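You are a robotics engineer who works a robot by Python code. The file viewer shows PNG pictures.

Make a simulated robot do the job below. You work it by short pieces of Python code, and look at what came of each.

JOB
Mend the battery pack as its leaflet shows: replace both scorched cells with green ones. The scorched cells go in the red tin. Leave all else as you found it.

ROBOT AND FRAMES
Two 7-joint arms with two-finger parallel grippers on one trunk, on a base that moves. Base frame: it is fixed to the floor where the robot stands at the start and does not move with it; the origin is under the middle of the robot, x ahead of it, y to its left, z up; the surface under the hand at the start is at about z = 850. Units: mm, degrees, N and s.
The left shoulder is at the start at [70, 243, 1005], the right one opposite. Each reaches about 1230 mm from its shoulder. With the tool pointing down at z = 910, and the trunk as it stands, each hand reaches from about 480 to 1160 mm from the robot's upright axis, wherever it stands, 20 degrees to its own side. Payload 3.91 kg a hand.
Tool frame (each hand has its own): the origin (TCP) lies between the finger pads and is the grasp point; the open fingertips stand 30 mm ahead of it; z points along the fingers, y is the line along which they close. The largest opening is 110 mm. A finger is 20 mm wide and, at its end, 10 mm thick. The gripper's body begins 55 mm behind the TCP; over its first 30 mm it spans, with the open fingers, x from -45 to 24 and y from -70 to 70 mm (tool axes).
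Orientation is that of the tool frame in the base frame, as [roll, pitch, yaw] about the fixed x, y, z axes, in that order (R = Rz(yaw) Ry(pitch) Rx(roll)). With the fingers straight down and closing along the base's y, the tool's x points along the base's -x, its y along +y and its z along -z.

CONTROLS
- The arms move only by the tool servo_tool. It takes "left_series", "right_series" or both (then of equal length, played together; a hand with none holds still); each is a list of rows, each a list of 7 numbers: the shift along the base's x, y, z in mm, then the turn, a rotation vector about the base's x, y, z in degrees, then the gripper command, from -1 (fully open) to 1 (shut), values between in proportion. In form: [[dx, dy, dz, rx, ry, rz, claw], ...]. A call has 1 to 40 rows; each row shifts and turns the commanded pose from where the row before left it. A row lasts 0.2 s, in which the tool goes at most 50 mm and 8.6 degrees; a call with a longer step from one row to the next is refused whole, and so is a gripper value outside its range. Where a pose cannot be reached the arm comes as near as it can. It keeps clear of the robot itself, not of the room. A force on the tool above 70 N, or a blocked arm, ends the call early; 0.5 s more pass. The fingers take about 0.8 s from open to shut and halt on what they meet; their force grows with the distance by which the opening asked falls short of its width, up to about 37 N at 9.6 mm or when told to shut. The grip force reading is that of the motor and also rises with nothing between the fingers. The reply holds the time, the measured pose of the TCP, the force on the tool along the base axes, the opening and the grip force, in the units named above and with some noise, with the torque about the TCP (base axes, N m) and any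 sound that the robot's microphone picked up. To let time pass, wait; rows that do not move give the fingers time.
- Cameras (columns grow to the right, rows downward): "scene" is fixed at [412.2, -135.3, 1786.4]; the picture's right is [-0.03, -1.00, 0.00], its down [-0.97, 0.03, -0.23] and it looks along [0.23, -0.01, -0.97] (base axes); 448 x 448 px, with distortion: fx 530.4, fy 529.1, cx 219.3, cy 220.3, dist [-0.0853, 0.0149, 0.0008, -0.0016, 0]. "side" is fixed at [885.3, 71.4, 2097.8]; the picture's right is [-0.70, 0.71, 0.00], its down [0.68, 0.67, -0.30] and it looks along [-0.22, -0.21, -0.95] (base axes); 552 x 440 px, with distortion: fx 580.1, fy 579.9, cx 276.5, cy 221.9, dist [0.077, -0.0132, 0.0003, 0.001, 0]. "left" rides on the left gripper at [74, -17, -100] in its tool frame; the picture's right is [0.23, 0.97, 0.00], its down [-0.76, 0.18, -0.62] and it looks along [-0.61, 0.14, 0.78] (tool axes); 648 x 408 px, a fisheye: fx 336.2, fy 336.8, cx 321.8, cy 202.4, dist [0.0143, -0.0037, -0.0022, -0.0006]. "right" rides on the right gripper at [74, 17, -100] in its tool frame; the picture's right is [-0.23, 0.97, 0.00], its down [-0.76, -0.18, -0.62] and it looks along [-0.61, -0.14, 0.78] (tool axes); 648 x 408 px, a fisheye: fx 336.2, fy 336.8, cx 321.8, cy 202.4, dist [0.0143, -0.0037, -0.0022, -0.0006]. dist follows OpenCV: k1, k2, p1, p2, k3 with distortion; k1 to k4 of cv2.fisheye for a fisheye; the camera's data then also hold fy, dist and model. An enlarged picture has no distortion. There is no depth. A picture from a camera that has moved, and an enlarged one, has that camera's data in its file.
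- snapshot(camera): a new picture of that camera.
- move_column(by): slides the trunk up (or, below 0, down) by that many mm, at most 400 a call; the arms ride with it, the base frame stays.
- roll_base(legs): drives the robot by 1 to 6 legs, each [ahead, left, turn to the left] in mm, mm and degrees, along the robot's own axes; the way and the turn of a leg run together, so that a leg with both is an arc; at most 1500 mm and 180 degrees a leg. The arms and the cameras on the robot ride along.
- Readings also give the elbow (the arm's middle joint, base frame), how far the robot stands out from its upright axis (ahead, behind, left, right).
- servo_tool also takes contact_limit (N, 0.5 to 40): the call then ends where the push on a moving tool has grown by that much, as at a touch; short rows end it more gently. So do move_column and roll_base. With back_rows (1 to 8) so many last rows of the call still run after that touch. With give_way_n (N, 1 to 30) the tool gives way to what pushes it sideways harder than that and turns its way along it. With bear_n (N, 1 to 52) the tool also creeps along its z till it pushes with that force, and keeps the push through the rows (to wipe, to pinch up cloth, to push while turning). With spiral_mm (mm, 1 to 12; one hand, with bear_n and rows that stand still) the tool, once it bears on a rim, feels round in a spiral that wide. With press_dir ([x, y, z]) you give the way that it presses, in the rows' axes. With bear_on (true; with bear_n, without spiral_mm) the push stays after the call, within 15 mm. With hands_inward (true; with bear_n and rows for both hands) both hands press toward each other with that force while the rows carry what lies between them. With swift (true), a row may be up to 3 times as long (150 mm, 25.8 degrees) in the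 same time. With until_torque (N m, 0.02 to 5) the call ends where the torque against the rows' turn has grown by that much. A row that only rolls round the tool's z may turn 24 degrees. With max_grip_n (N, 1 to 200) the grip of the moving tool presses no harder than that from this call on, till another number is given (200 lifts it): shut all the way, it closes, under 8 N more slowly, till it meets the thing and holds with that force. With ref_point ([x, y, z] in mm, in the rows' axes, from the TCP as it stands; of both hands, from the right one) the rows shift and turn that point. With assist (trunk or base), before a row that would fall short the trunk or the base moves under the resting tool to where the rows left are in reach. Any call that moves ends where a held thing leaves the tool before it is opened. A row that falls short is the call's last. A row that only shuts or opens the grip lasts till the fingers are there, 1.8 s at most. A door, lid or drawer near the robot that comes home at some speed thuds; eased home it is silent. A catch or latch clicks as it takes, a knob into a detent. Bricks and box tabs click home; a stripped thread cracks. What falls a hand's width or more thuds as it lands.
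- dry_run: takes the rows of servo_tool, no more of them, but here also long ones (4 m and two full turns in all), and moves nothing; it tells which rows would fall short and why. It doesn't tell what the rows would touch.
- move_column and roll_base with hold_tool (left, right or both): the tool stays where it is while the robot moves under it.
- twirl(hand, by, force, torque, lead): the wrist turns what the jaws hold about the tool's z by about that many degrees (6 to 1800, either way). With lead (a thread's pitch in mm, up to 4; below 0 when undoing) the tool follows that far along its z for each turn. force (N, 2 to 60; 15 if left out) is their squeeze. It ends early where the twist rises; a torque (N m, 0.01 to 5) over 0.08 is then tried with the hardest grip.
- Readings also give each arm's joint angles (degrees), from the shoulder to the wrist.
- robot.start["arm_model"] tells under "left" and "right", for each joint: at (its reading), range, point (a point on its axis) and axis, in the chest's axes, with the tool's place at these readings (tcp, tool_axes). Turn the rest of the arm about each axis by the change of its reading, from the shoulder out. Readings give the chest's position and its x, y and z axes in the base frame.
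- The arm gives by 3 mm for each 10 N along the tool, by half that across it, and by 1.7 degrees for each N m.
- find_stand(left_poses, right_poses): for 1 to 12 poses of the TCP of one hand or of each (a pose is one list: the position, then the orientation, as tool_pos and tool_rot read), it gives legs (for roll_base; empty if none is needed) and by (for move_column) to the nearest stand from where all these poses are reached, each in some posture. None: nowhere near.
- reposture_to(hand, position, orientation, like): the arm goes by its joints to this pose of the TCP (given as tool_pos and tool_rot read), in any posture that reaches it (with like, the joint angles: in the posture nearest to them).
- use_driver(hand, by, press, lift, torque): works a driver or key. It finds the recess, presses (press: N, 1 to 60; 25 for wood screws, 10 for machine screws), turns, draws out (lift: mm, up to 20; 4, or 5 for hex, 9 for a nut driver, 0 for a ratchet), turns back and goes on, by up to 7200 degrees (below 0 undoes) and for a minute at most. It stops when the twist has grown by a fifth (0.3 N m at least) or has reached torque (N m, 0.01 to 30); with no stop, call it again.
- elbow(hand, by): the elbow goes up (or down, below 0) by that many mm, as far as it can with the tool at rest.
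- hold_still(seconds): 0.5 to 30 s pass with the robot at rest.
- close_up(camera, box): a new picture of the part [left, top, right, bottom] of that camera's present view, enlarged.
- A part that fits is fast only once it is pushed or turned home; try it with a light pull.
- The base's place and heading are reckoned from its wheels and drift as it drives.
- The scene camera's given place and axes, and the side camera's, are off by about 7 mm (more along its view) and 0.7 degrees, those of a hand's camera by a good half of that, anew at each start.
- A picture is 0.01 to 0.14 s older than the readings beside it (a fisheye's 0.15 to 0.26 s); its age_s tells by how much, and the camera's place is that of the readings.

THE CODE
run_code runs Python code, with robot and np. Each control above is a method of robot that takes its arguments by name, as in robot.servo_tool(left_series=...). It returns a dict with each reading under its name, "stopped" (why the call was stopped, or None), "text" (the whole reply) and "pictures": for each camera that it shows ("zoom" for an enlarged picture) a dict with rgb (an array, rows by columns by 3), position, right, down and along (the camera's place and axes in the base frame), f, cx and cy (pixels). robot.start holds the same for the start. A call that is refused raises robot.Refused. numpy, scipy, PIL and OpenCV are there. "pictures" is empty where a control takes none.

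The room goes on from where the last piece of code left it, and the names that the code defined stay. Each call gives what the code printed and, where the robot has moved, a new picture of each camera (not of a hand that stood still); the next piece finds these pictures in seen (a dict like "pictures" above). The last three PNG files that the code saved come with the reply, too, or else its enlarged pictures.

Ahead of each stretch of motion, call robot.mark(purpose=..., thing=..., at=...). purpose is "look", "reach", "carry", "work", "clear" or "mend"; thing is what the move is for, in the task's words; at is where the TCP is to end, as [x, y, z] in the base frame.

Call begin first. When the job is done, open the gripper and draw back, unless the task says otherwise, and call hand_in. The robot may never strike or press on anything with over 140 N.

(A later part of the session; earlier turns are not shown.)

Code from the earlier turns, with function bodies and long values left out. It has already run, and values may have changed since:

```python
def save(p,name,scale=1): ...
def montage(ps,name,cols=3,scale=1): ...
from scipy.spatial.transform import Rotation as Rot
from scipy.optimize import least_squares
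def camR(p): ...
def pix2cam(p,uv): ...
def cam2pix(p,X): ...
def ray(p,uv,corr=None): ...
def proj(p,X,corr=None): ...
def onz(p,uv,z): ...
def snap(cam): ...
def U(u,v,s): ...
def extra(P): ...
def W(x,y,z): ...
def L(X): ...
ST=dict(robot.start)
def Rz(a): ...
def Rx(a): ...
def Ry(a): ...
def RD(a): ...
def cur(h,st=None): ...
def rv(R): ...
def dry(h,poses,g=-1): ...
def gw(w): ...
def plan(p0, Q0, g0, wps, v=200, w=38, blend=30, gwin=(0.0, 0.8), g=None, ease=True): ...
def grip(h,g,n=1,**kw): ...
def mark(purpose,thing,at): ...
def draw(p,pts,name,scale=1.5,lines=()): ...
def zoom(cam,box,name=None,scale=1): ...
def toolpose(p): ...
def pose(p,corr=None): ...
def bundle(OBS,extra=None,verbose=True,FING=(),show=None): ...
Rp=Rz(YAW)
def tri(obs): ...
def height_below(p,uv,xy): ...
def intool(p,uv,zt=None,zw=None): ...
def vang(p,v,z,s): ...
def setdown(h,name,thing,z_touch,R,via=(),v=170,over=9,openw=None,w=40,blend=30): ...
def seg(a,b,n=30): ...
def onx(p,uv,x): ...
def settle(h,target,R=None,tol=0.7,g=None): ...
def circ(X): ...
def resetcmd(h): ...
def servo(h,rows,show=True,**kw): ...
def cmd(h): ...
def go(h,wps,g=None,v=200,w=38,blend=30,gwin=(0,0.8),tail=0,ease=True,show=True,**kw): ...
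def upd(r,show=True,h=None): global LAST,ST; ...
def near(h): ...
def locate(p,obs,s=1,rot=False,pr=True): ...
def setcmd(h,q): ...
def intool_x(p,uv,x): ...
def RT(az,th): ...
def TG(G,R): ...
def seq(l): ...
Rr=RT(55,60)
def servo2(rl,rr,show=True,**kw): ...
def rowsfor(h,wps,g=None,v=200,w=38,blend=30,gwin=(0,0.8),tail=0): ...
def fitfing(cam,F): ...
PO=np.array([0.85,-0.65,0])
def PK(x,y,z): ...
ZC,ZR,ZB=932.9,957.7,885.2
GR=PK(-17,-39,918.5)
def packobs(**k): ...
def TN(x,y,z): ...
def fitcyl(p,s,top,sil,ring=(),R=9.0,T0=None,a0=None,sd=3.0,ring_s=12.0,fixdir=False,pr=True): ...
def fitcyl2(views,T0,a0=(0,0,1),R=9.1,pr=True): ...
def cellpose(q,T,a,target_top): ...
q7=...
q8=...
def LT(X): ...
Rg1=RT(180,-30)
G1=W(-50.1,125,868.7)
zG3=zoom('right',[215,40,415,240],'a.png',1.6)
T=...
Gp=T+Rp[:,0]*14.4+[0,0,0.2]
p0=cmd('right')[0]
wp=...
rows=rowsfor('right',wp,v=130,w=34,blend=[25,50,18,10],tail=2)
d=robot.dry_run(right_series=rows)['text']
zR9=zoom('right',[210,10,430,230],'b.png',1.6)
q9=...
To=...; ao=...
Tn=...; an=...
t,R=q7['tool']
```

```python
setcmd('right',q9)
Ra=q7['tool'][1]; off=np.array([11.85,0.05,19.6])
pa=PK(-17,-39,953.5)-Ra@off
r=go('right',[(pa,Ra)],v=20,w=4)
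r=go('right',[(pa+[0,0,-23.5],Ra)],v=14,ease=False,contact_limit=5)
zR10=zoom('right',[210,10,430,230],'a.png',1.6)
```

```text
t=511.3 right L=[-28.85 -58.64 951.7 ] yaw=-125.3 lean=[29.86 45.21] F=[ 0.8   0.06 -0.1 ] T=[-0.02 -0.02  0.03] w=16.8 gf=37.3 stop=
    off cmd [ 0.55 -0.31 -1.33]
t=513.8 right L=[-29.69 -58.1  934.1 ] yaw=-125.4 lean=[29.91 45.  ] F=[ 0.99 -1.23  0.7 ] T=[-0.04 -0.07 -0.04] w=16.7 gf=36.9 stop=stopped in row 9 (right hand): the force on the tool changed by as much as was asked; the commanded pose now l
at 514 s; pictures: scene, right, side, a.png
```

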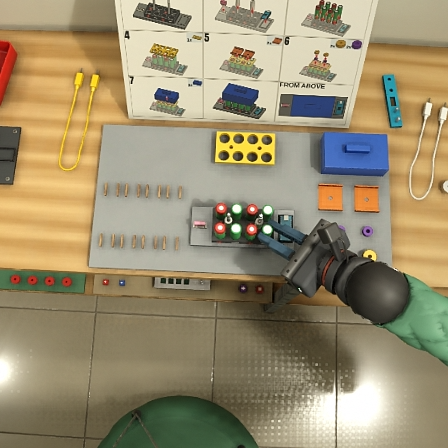

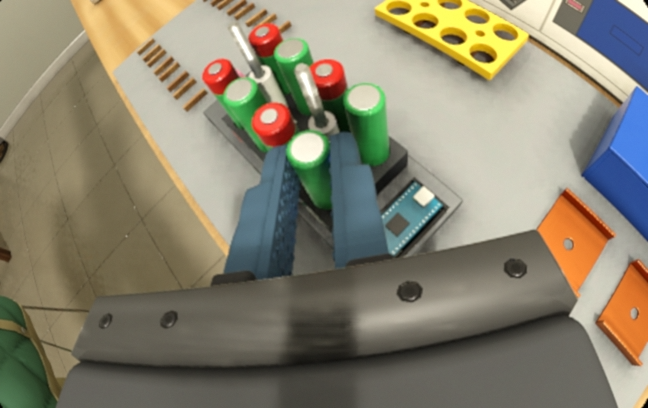

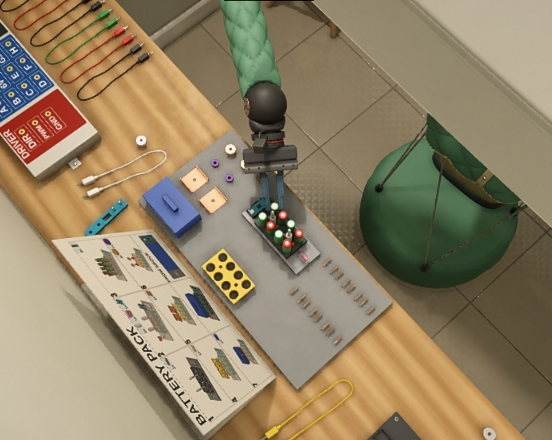

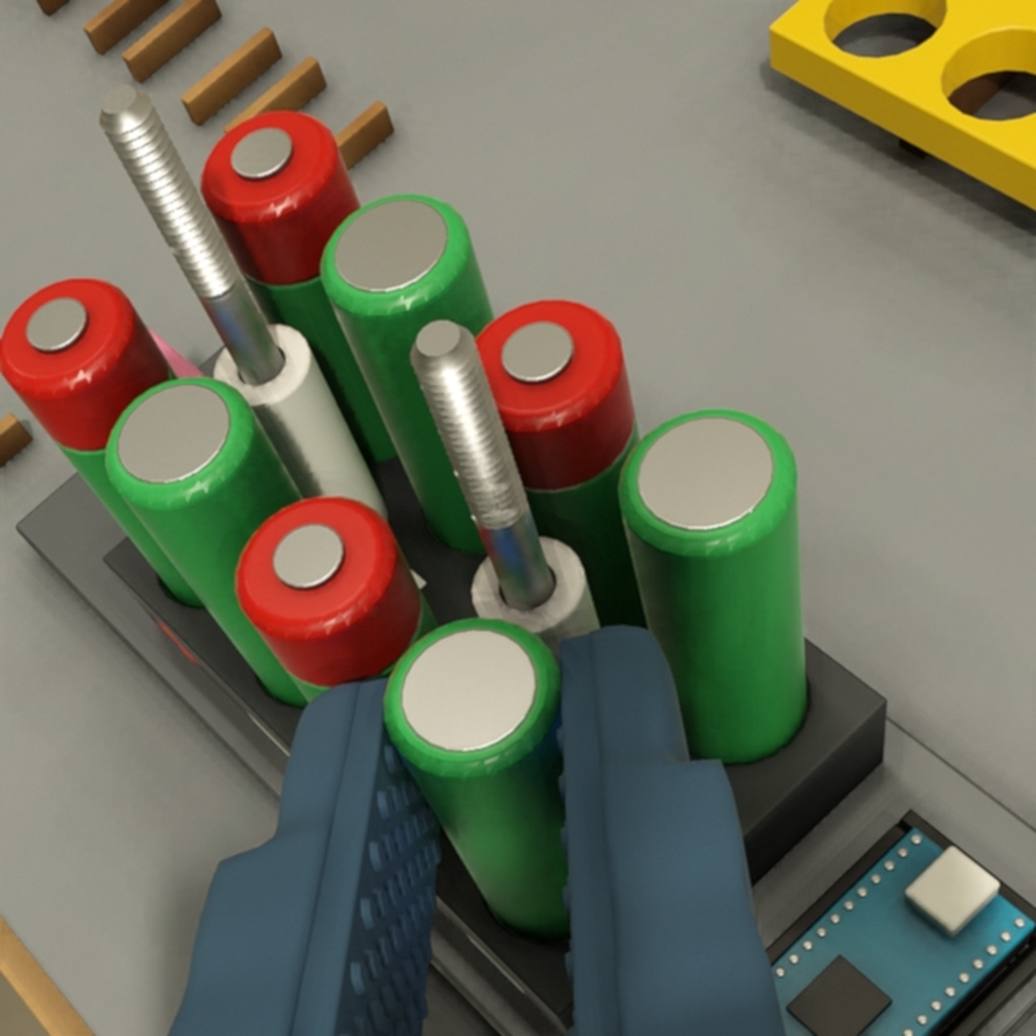

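```python
q10=locate(zR10,packobs(rR=(439,339),rL=(121,101),N3=(307,555),N2=(174,433),NL=(56,324),FR=(705,473),F3=(537,351),F2=(391,246),FL=(261,153),bFR=(886,701),bNL=(105,560)),1.6,rot=True)
t,R=q10['tool']; X=t+R@off; print('new cell top',L(X)-PO); assert abs(X[2]-ZC)<0.9
setcmd('right',q10)
mark('clear','green cell',t-R[:,2]*45)
r=grip('right',gw(25))
mark('reach','yellow plate',W(149.5,-1,898))
p0,R=cmd('right')
rows=rowsfor('right',[(p0-R[:,2]*50,None),(W(10,-115,1020),RT(72,30)),(W(149.5,-1,985),RD(-90)),(W(149.5,-1,920),None)],g=gw(70),gwin=(0.35,0.8),v=150,w=32,blend=[20,50,35],tail=2)
d=robot.dry_run(right_series=rows)['text']; print(d,len(rows)); assert 'every row' in d
r=servo('right',rows); print(ST['right_elbow'],ST['right_joint angles'])
zy4=zoom('right',[200,30,430,260],'a.png',1.6)
za3=zoom('scene',[195,180,295,270],'b.png',2)
```

```text
true tool [-29.15 -58.83 932.98] minus reading [ 0.54 -0.72 -1.12] rot [-0.02  0.11 -0.01] res [0.27 0.45 1.11 0.17 1.73 0.81 0.12 0.38 0.63 1.54 1.3 ]
new cell top [-16.7  -39.54 933.37]
t=514.4 right L=[-28.63 -58.83 932.9 ] yaw=-125.4 lean=[29.87 44.94] F=[ 0.17 -0.49  0.5 ] T=[0.   0.   0.05] w=25.1 gf=0.0 stop=
    off cmd [ 0.52 -0.   -0.08]
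every row is in reach 20
t=518.4 right L=[148.82   0.13 920.3 ] yaw=-89.8 lean=[-0.3  0.3] F=[ 0.19  0.26 -0.1 ] T=[0.02 0.   0.  ] w=69.9 gf=0.1 stop=
    off cmd [-0.68  1.13  0.3 ]
[442.2, -573.3, 1217.0] [122.4, 40.8, -121.3, 103.9, -68.1, 76.1, -32.1]
at 518 s; pictures: scene, right, side, a.png, b.png
```

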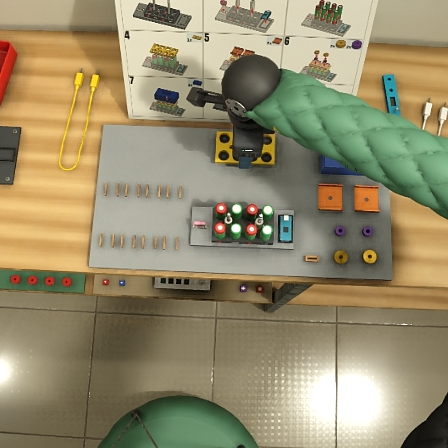

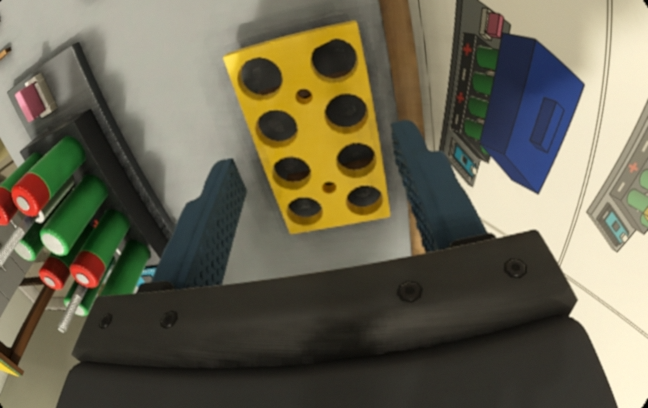

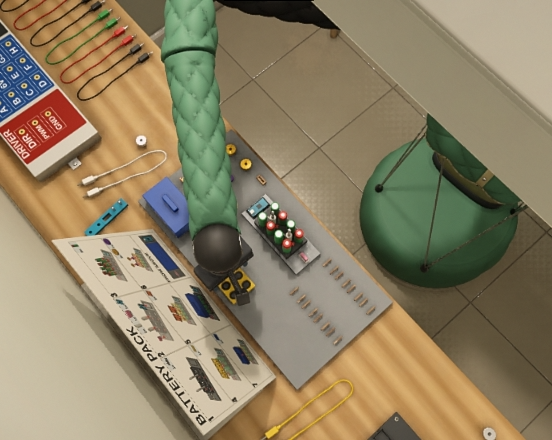

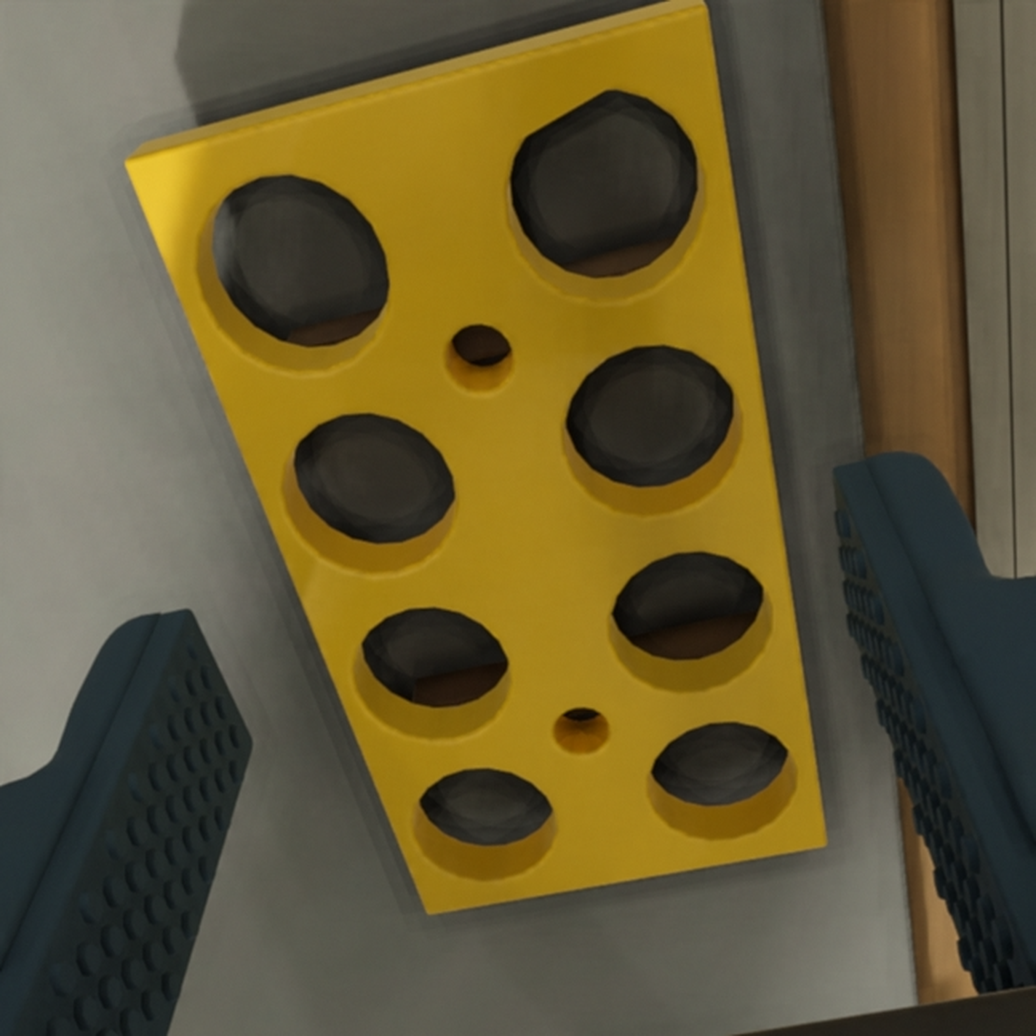

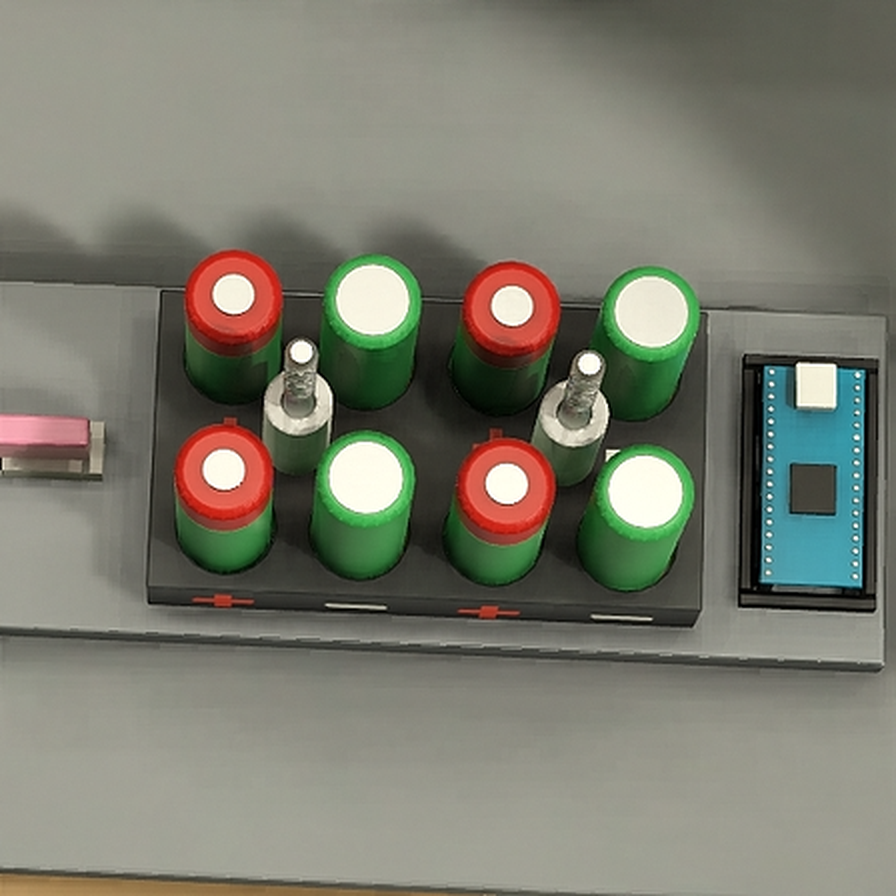

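```python
def fitobj(p,s,obs,X0,R0_=None,sd=3.0,tilt=0.01,yaw=2.0,pr=True,sdz=None):
    R0_=Rp if R0_ is None else R0_
    uv=np.array([U(*o[0],s) for o in obs]); M=np.array([o[1] for o in obs],float)
    def un(v): return X0+v[:3],Rot.from_rotvec(np.radians(v[3:])).as_matrix()@R0_
    def res(v):
        t,R=un(v); return np.r_[(proj(p,t+M@R.T)-uv).ravel(),v[:2]/sd,v[2]/(sdz or sd),v[3:5]/tilt,v[5]/yaw]
    s_=least_squares(res,np.zeros(6),loss='soft_l1'); t,R=un(s_.x)
    if pr: print('obj',L(t),'rot',rv(Rp.T@R),'res',np.linalg.norm(proj(p,t+M@R.T)-uv,axis=1).round(1))
    return t,R
YM={'NL':(-29.9,53.9,0),'FL':(29.9,53.9,0),'NR':(-29.9,-53.9,0),'FR':(29.9,-53.9,0),'hL':(0,26,0),'hR':(0,-26,0)}
def yobs(**k): return [(uv,YM[n]) for n,uv in k.items()]
t,R=fitobj(zy4,1.6,yobs(NL=(125,161),FL=(709,8),NR=(428,914),FR=(828,845),hL=(480,358),hR=(581,731)),W(149.5,-1,876))
near('right')
yw=rv(Rp.T@R)[2]
r=go('right',[(t+[0,0,22.6],RD(-90+yw))],g=gw(66),v=50,tail=1)
r=grip('right',1.0,max_grip_n=20)
assert 57<ST['right_width']<62
mark('carry','yellow plate',PK(0,0,950))
p0=cmd('right')[0]
r=go('right',[(p0+[0,0,100],None),(PK(30,0,1015),RD(-90)),(PK(0,0,1012),RD(-90)),(PK(0,0,993),None)],v=140,blend=[45,20,10],tail=2)
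zy5=zoom('right',[200,10,440,250],'a.png',1.7)
```

```text
obj [149.68  -1.03 875.12] rot [ 0.   -0.    0.11] res [0.9 1.7 0.6 1.2 0.6 0.6]
t=519.8 right L=[151.98  -0.54 897.  ] yaw=-89.8 lean=[ 0.  -0.2] F=[ 0.21 -0.09  0.5 ] T=[-0.01 -0.02  0.02] w=66.1 gf=0.0 stop=
    off cmd [ 2.3   0.48 -0.72]
t=520.5 right L=[150.85  -0.13 898.2 ] yaw=-89.8 lean=[ 0.2 -0.4] F=[-0.14 -0.46  0.71] T=[0.03 0.03 0.  ] w=59.6 gf=17.9 stop=
    off cmd [-0.01  0.65  0.85]
t=523.6 right L=[  0.48  -1.94 992.1 ] yaw=-90.5 lean=[-0.1  0. ] F=[ 0.18 -0.23 -0.7 ] T=[ 0.   -0.01 -0.02] w=59.6 gf=18.5 stop=
    off cmd [-0.37 -1.29 -0.9 ]
at 524 s; pictures: scene, right, side, a.png
```

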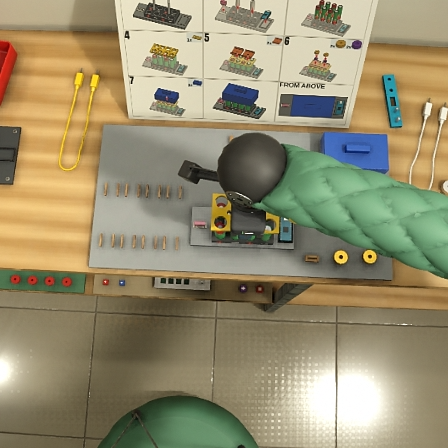

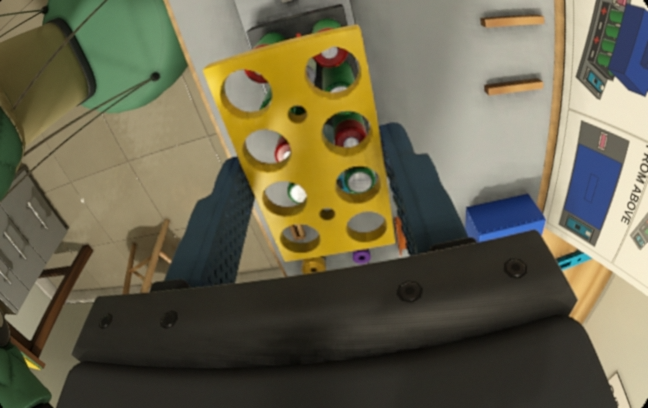

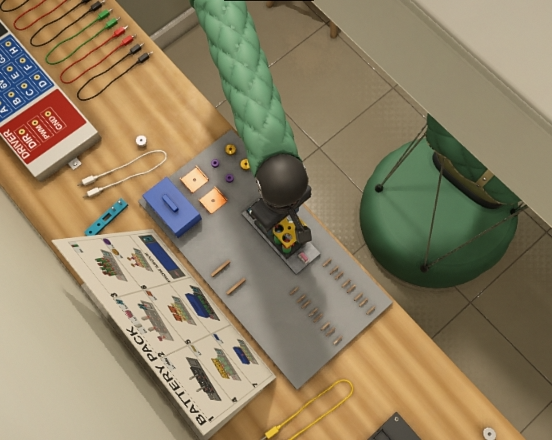

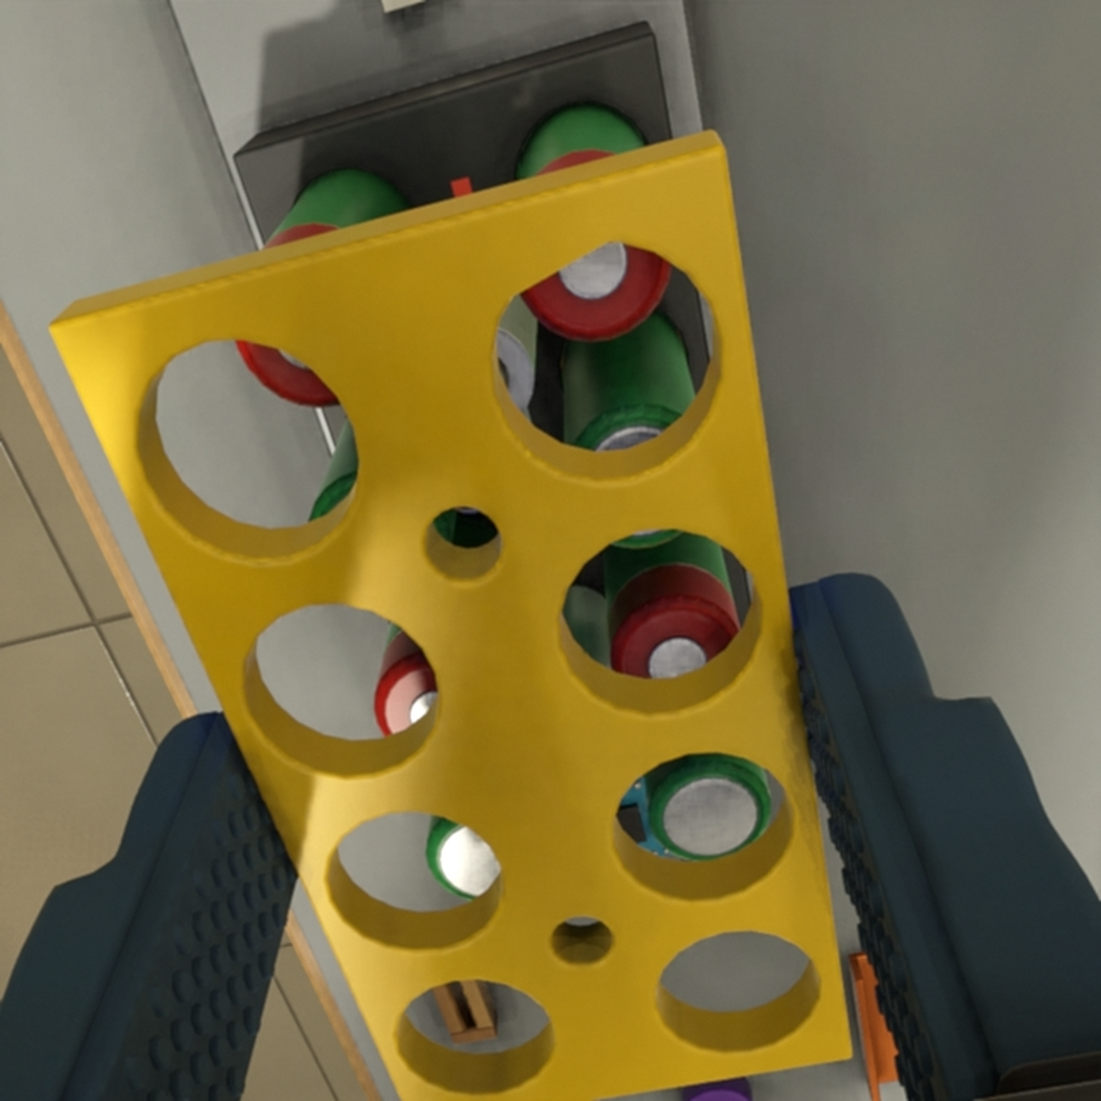

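```python
qy=locate(zy5,packobs(bNL=(234,155),bFL=(654,39),FL=(593,266),FR=(710,815),F3=(677,661)),1.7,rot=True)
t,R=fitobj(qy,1.7,yobs(NL=(50,325),FL=(724,148),FR=(851,1059),hL=(464,545),hR=(582,939)),qy['tool'][0]-[0,0,22.5],tilt=0.3)
print(L(t)-PO)
draw(qy,[PK(0,26,ZR),PK(0,-26,ZR),PK(-17,39,ZC),PK(-17,-39,ZC),PK(-17,-13,ZC),PK(17,13,ZC)],'a.png',1.7)
def align(h,q,t,R,target,Rt=None):
    # tool pose that brings the held thing (t,R) to target with the pack's axes
    tp,tR=q['tool']; dR=(Rp if Rt is None else Rt)@R.T
    return np.array(target)+dR@(tp-t),dR@tR
print(L(align('right',qy,t,R,PK(0,0,t[2]))[0]),L(qy['tool'][0]))
```

```text
true tool [  0.97  -0.81 993.59] minus reading [0.49 1.13 1.49] rot [-0.1  -0.09  0.13] res [1.99 1.49 1.01 0.47 1.48]
obj [  0.93  -0.65 972.06] rot [ 0.11 -0.05 -0.45] res [0.3 0.3 0.2 0.4 1. ]
[  0.08  -0.   972.06]
[  0.91  -0.76 993.59] [  0.97  -0.81 993.59]
at 524 s; pictures: a.png
```

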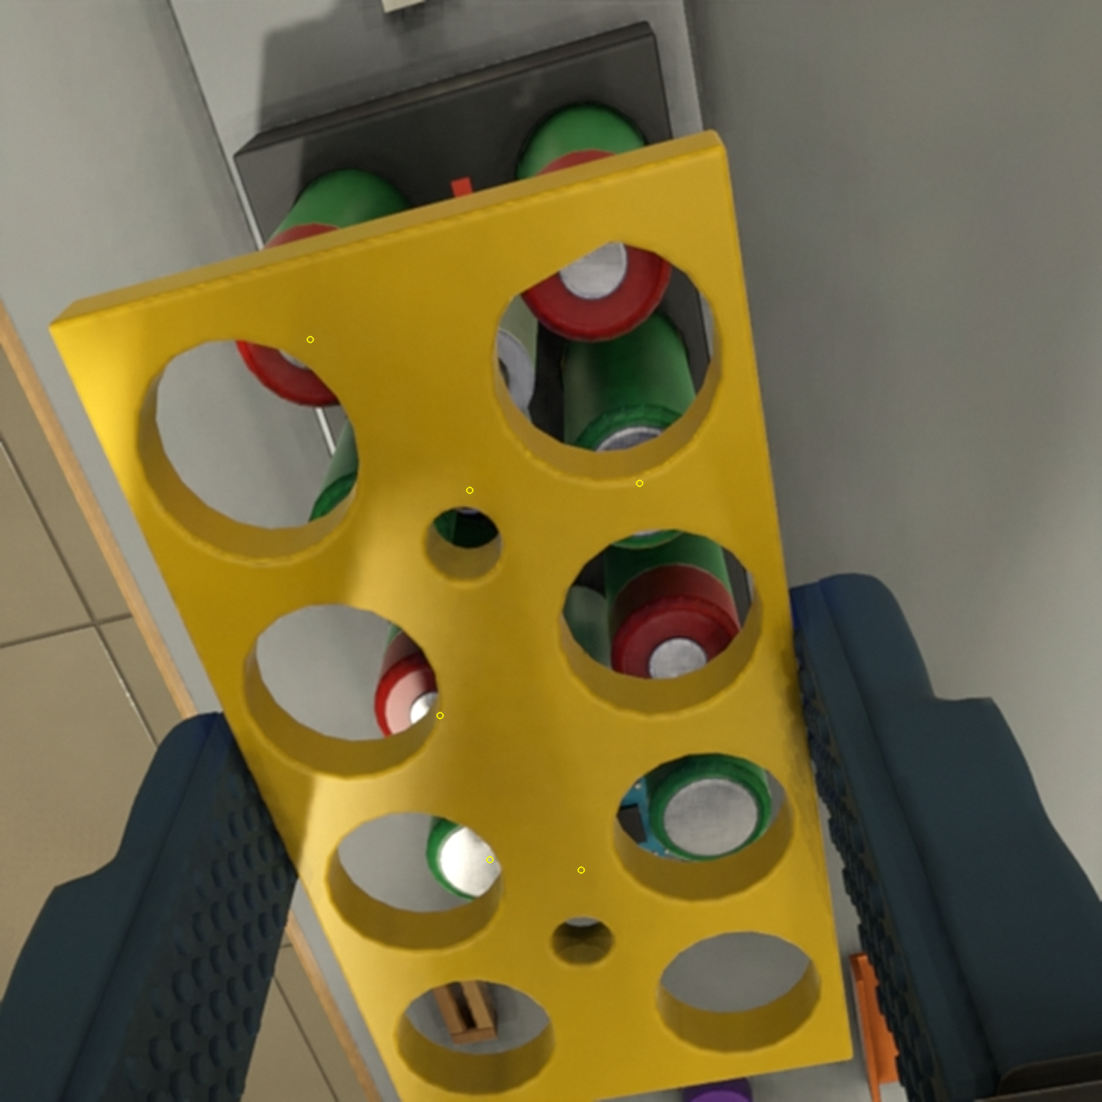

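```python
setcmd('right',qy)
pa,Ra=align('right',qy,t,R,PK(0,0,968))
YOFF=qy['tool'][1].T@(t-qy['tool'][0])
r=go('right',[(pa,Ra)],v=20,w=3)
r=go('right',[(pa+[0,0,-43.5],Ra)],v=18,ease=False,contact_limit=5)
zy6=zoom('right',[200,30,430,260],'a.png',1.6)
```

```text
t=524.5 right L=[  0.59  -0.73 988.2 ] yaw=-89.9 lean=[-0.1 -0.1] F=[-0.19 -0.11 -0.4 ] T=[ 0.01 -0.01  0.02] w=59.6 gf=17.2 stop=
    off cmd [-0.32  0.03 -1.34]
t=527.8 right L=[  0.75  -1.52 949.5 ] yaw=-89.9 lean=[-0.1 -0.1] F=[ 1.03 -0.33  0.9 ] T=[-0.02  0.01 -0.02] w=59.6 gf=18.2 stop=stopped in row 13 (right hand): the force on the tool changed by as much as was asked; the commanded pose now
at 528 s; pictures: scene, right, side, a.png
```

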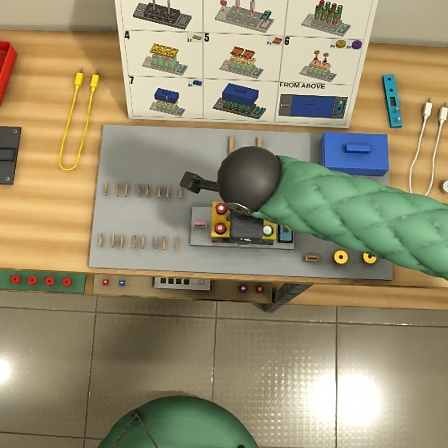

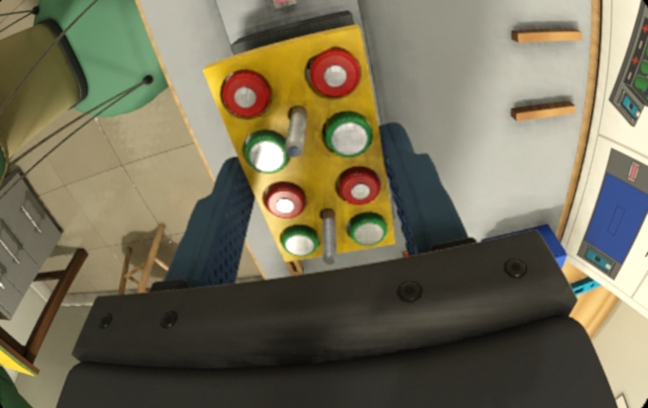

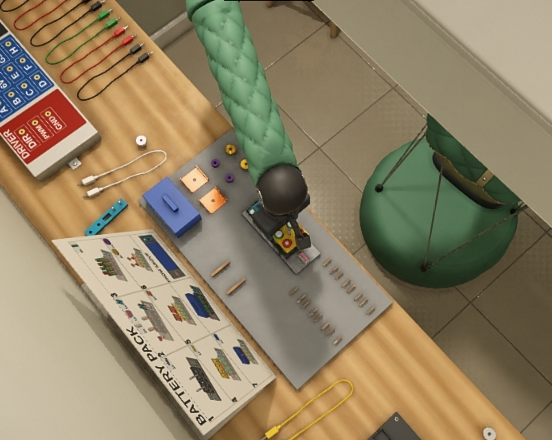

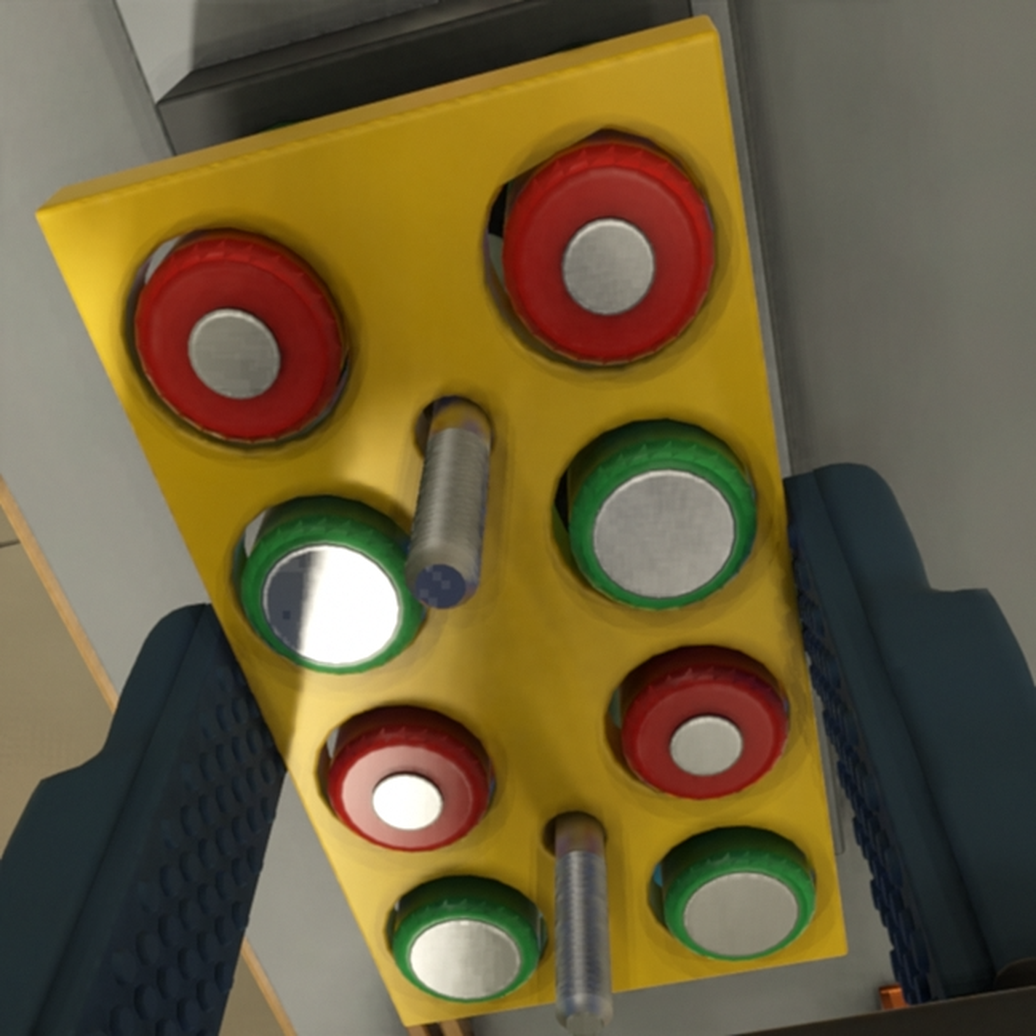

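```python
qy=locate(zy6,packobs(rL=(439,586),NL=(234,353),FL=(608,267),N2=(331,606),F2=(664,534),N3=(407,802),F3=(706,746),NR=(465,959),FR=(742,914)),1.6,rot=True)
t,R=fitobj(qy,1.6,yobs(NL=(35,213),FL=(720,34),NR=(407,1026),FR=(847,954)),PK(0,0,927.3),tilt=0.3)
setcmd('right',qy)
mark('clear','yellow plate',cmd('right')[0]+[0,0,50])
r=grip('right',gw(68))
mark('reach','left copper plate',W(65,-160,892))
p0=cmd('right')[0]
r=go('right',[(p0+[0,0,58],None),(W(50,-110,1000),None),(W(65,-160,965),RD(-90)),(W(65,-160,908),None)],g=gw(57),gwin=(0.3,0.8),v=170,blend=[18,40,25],tail=2)
zc5=zoom('right',[220,50,410,240],'a.png',1.5)
```

```text
true tool [  0.2   -1.44 948.85] minus reading [-0.55  0.08 -0.65] rot [-0.21  0.19 -0.01] res [1.59 2.51 0.53 0.71 0.92 0.55 0.3  2.27 0.94]
obj [  0.2   -1.32 927.66] rot [0.19 0.04 0.04] res [0.7 0.5 1.  0.4]
t=528.6 right L=[  1.15  -1.49 949.4 ] yaw=-89.9 lean=[ 0.2 -0.2] F=[-0.3   0.03  0.28] T=[-0.03  0.01 -0.02] w=67.6 gf=0.0 stop=
    off cmd [ 0.95 -0.05  0.55]
t=531.5 right L=[  63.72 -158.53  906.7 ] yaw=-89.9 lean=[0.4 0.2] F=[-0.16 -0.08 -0.36] T=[0.01 0.   0.01] w=56.6 gf=0.1 stop=
    off cmd [-1.28  1.47 -1.3 ]
at 532 s; pictures: scene, right, side, a.png
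```

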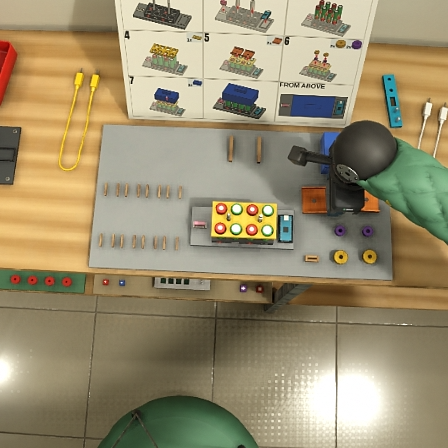

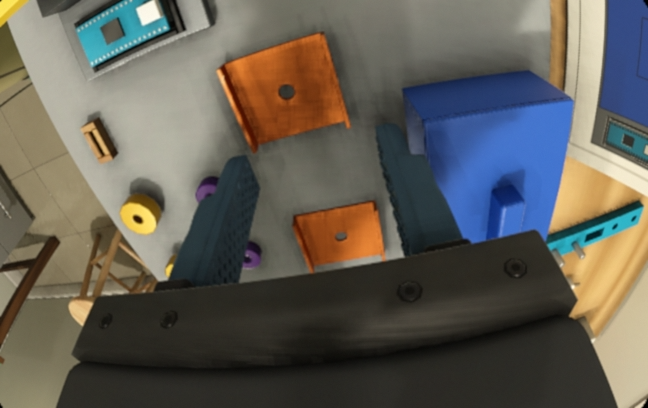

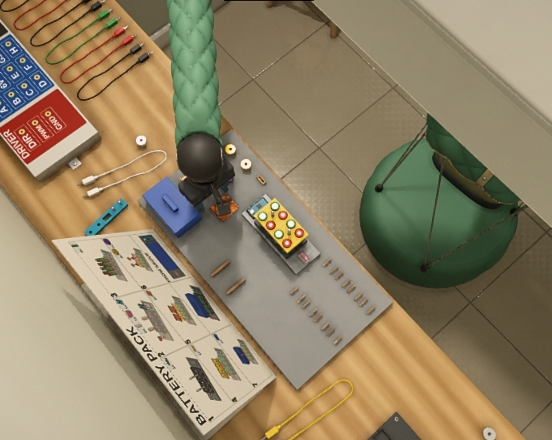

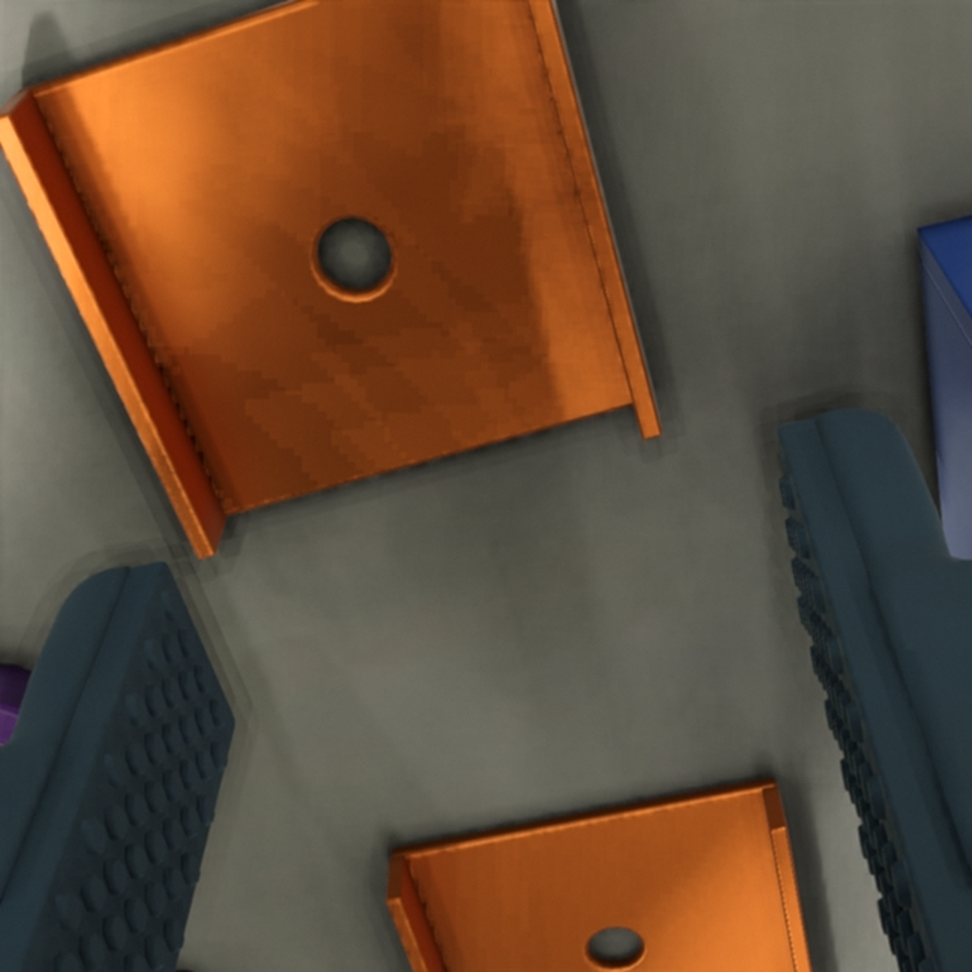

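```python
print(LAST['text'])
zc5b=zoom('right',[195,10,385,200],'a.png',1.5)
a=zoom('scene',[270,120,400,280],'b.png',2.2)
b=zoom('side',[135,135,290,260],'c.png',1.8)
```

```text
time: 531.5
left_tool_pos: [540.0, 472.0, 1079.0]
left_tool_rot: [179.7, -20.0, -74.0]
left_force: [-0.4, 1.0, -0.1]
left_mean force: [-0.09, -0.2, 0.1]
left_ft_torque: [-0.03, -0.02, -0.01]
left_width: 60.0
left_grasp_force: 0.0
left_joint angles: [146.8, 85.2, -118.2, 119.3, -59.5, 96.0, -34.4]
left_elbow: [127.8, 778.6, 1062.5]
right_tool_pos: [670.8, -346.6, 906.7]
right_tool_rot: [179.6, -0.2, 85.9]
right_force: [0.0, 0.3, 1.4]
right_mean force: [-0.17, -0.07, -0.36]
right_ft_torque: [0.01, 0.0, 0.01]
right_width: 56.6
right_grasp_force: 0.1
right_joint angles: [125.1, 61.7, -121.6, 116.6, -76.2, 82.6, -36.3]
right_elbow: [313.7, -704.6, 1153.8]
right joints allow a turn about the tool's z of: [210.0, -130.0]
trunk travel left (down, up): [-450.0, 490.0]
robot x, y, heading: [0.6, 1.8, -0.1]
stands out: [730.0, 270.0, 864.0, 797.0]
chest position: [7.3, 1.4, 1005.9]
chest axes: [[1.0, 0.0, -0.0065], [0.0, 1.0, -0.0009], [0.0065, 0.0009, 1.0]]
at 532 s; pictures: a.png, b.png, c.png
```

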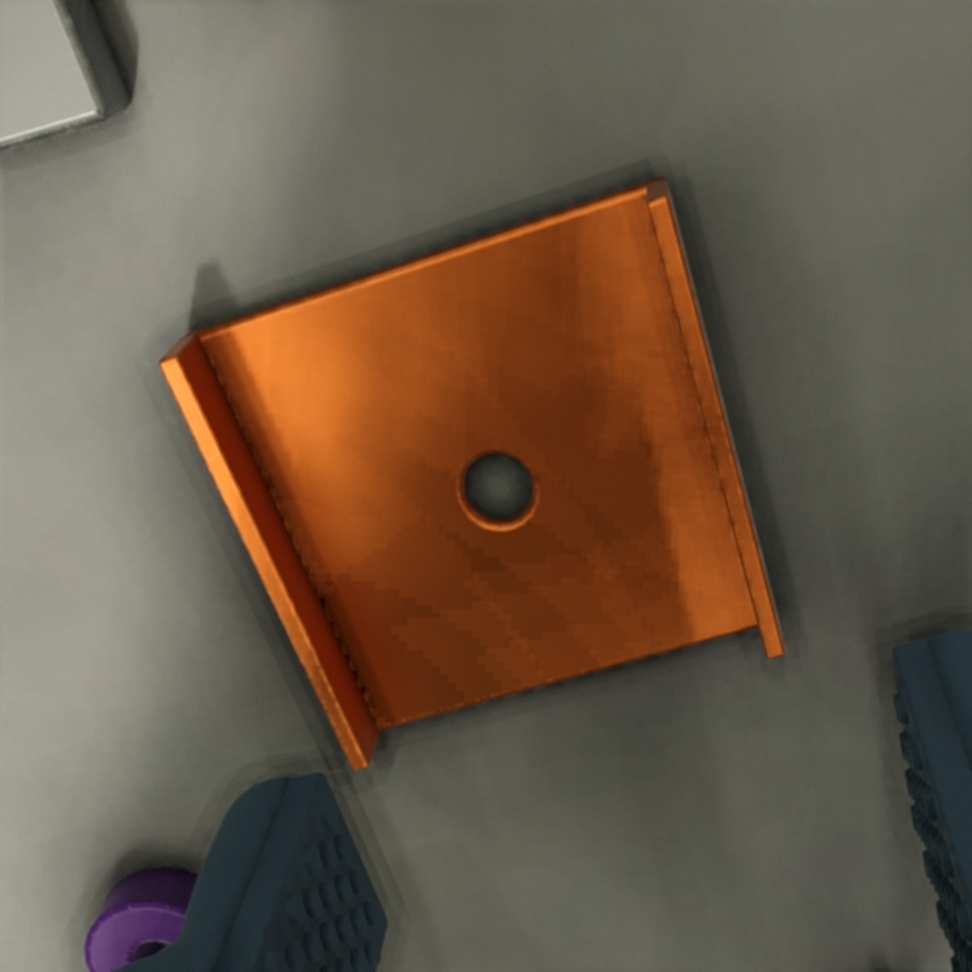

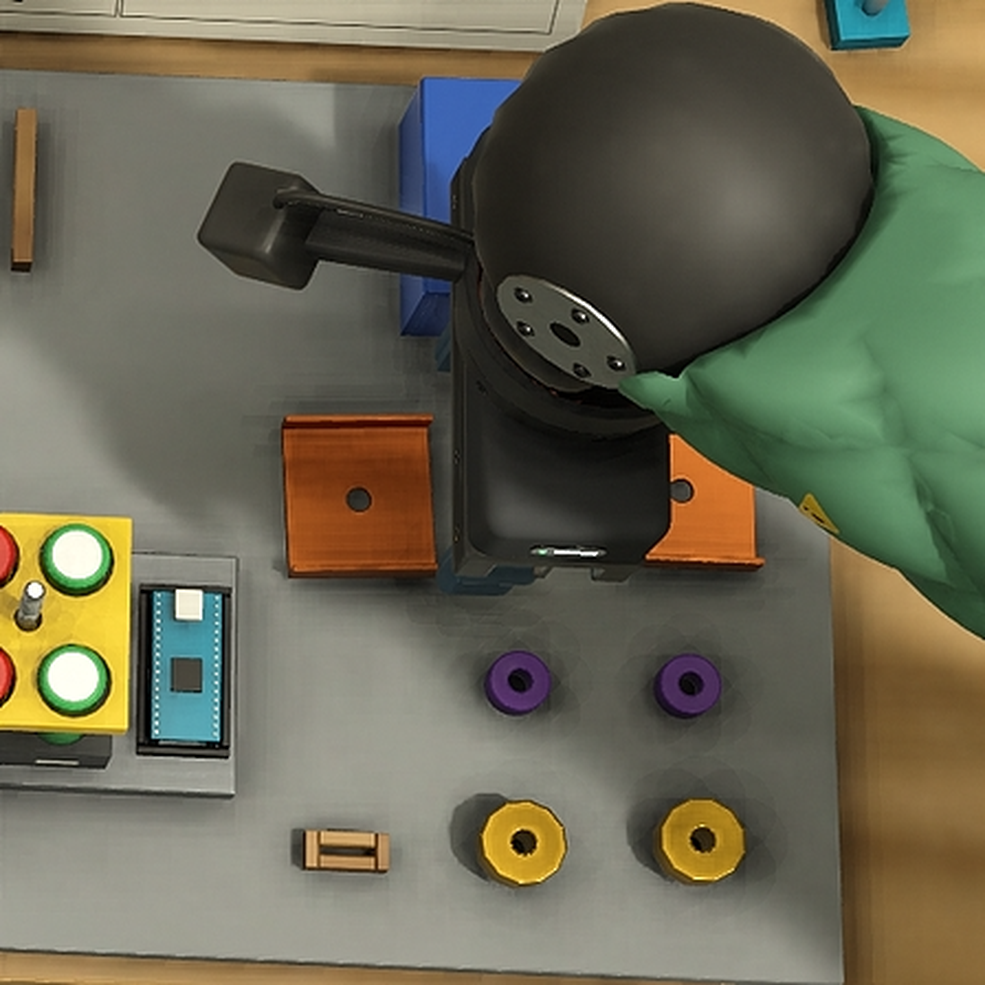

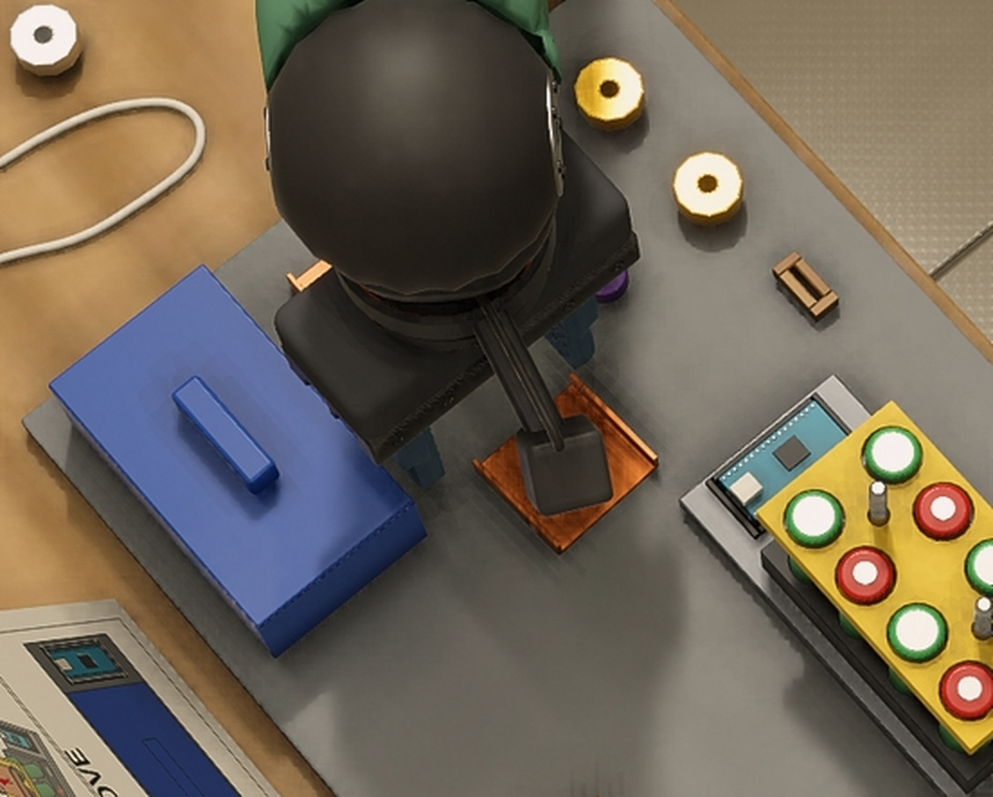

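```python
CM={'NL':(-23.8,21.8,9.7),'FL':(23.8,21.8,9.7),'NR':(-23.8,-21.8,9.7),'FR':(23.8,-21.8,9.7),'h':(0,0,2)}
def cobs(**k): return [(uv,CM[n]) for n,uv in k.items()]
t,R=fitobj(zc5b,1.5,cobs(NL=(160,362),FL=(670,196),NR=(350,770),FR=(784,656),h=(498,491)),W(60,-132,859.5),sd=6,sdz=1.5,yaw=5)
near('right')
yw=rv(Rp.T@R)[2]
mark('reach','left copper plate',t+[0,0,32.5])
r=go('right',[(t+[0,0,48],RD(-90+yw)),(t+[0,0,32.5],None)],v=70,blend=8,tail=2)
zc6=zoom('right',[220,50,410,240],'a.png',1.5)
```

```text
obj [  57.98 -129.7   860.01] rot [0.   0.   2.66] res [1.1 0.7 1.5 0.3 0.4]
t=533.0 right L=[  59.57 -132.07  894.  ] yaw=-87.7 lean=[-0.3  -0.11] F=[-0.   -0.35 -0.2 ] T=[0.02 0.01 0.02] w=56.6 gf=0.2 stop=
    off cmd [ 1.58 -2.37  1.49]
at 533 s; pictures: scene, right, side, a.png
```

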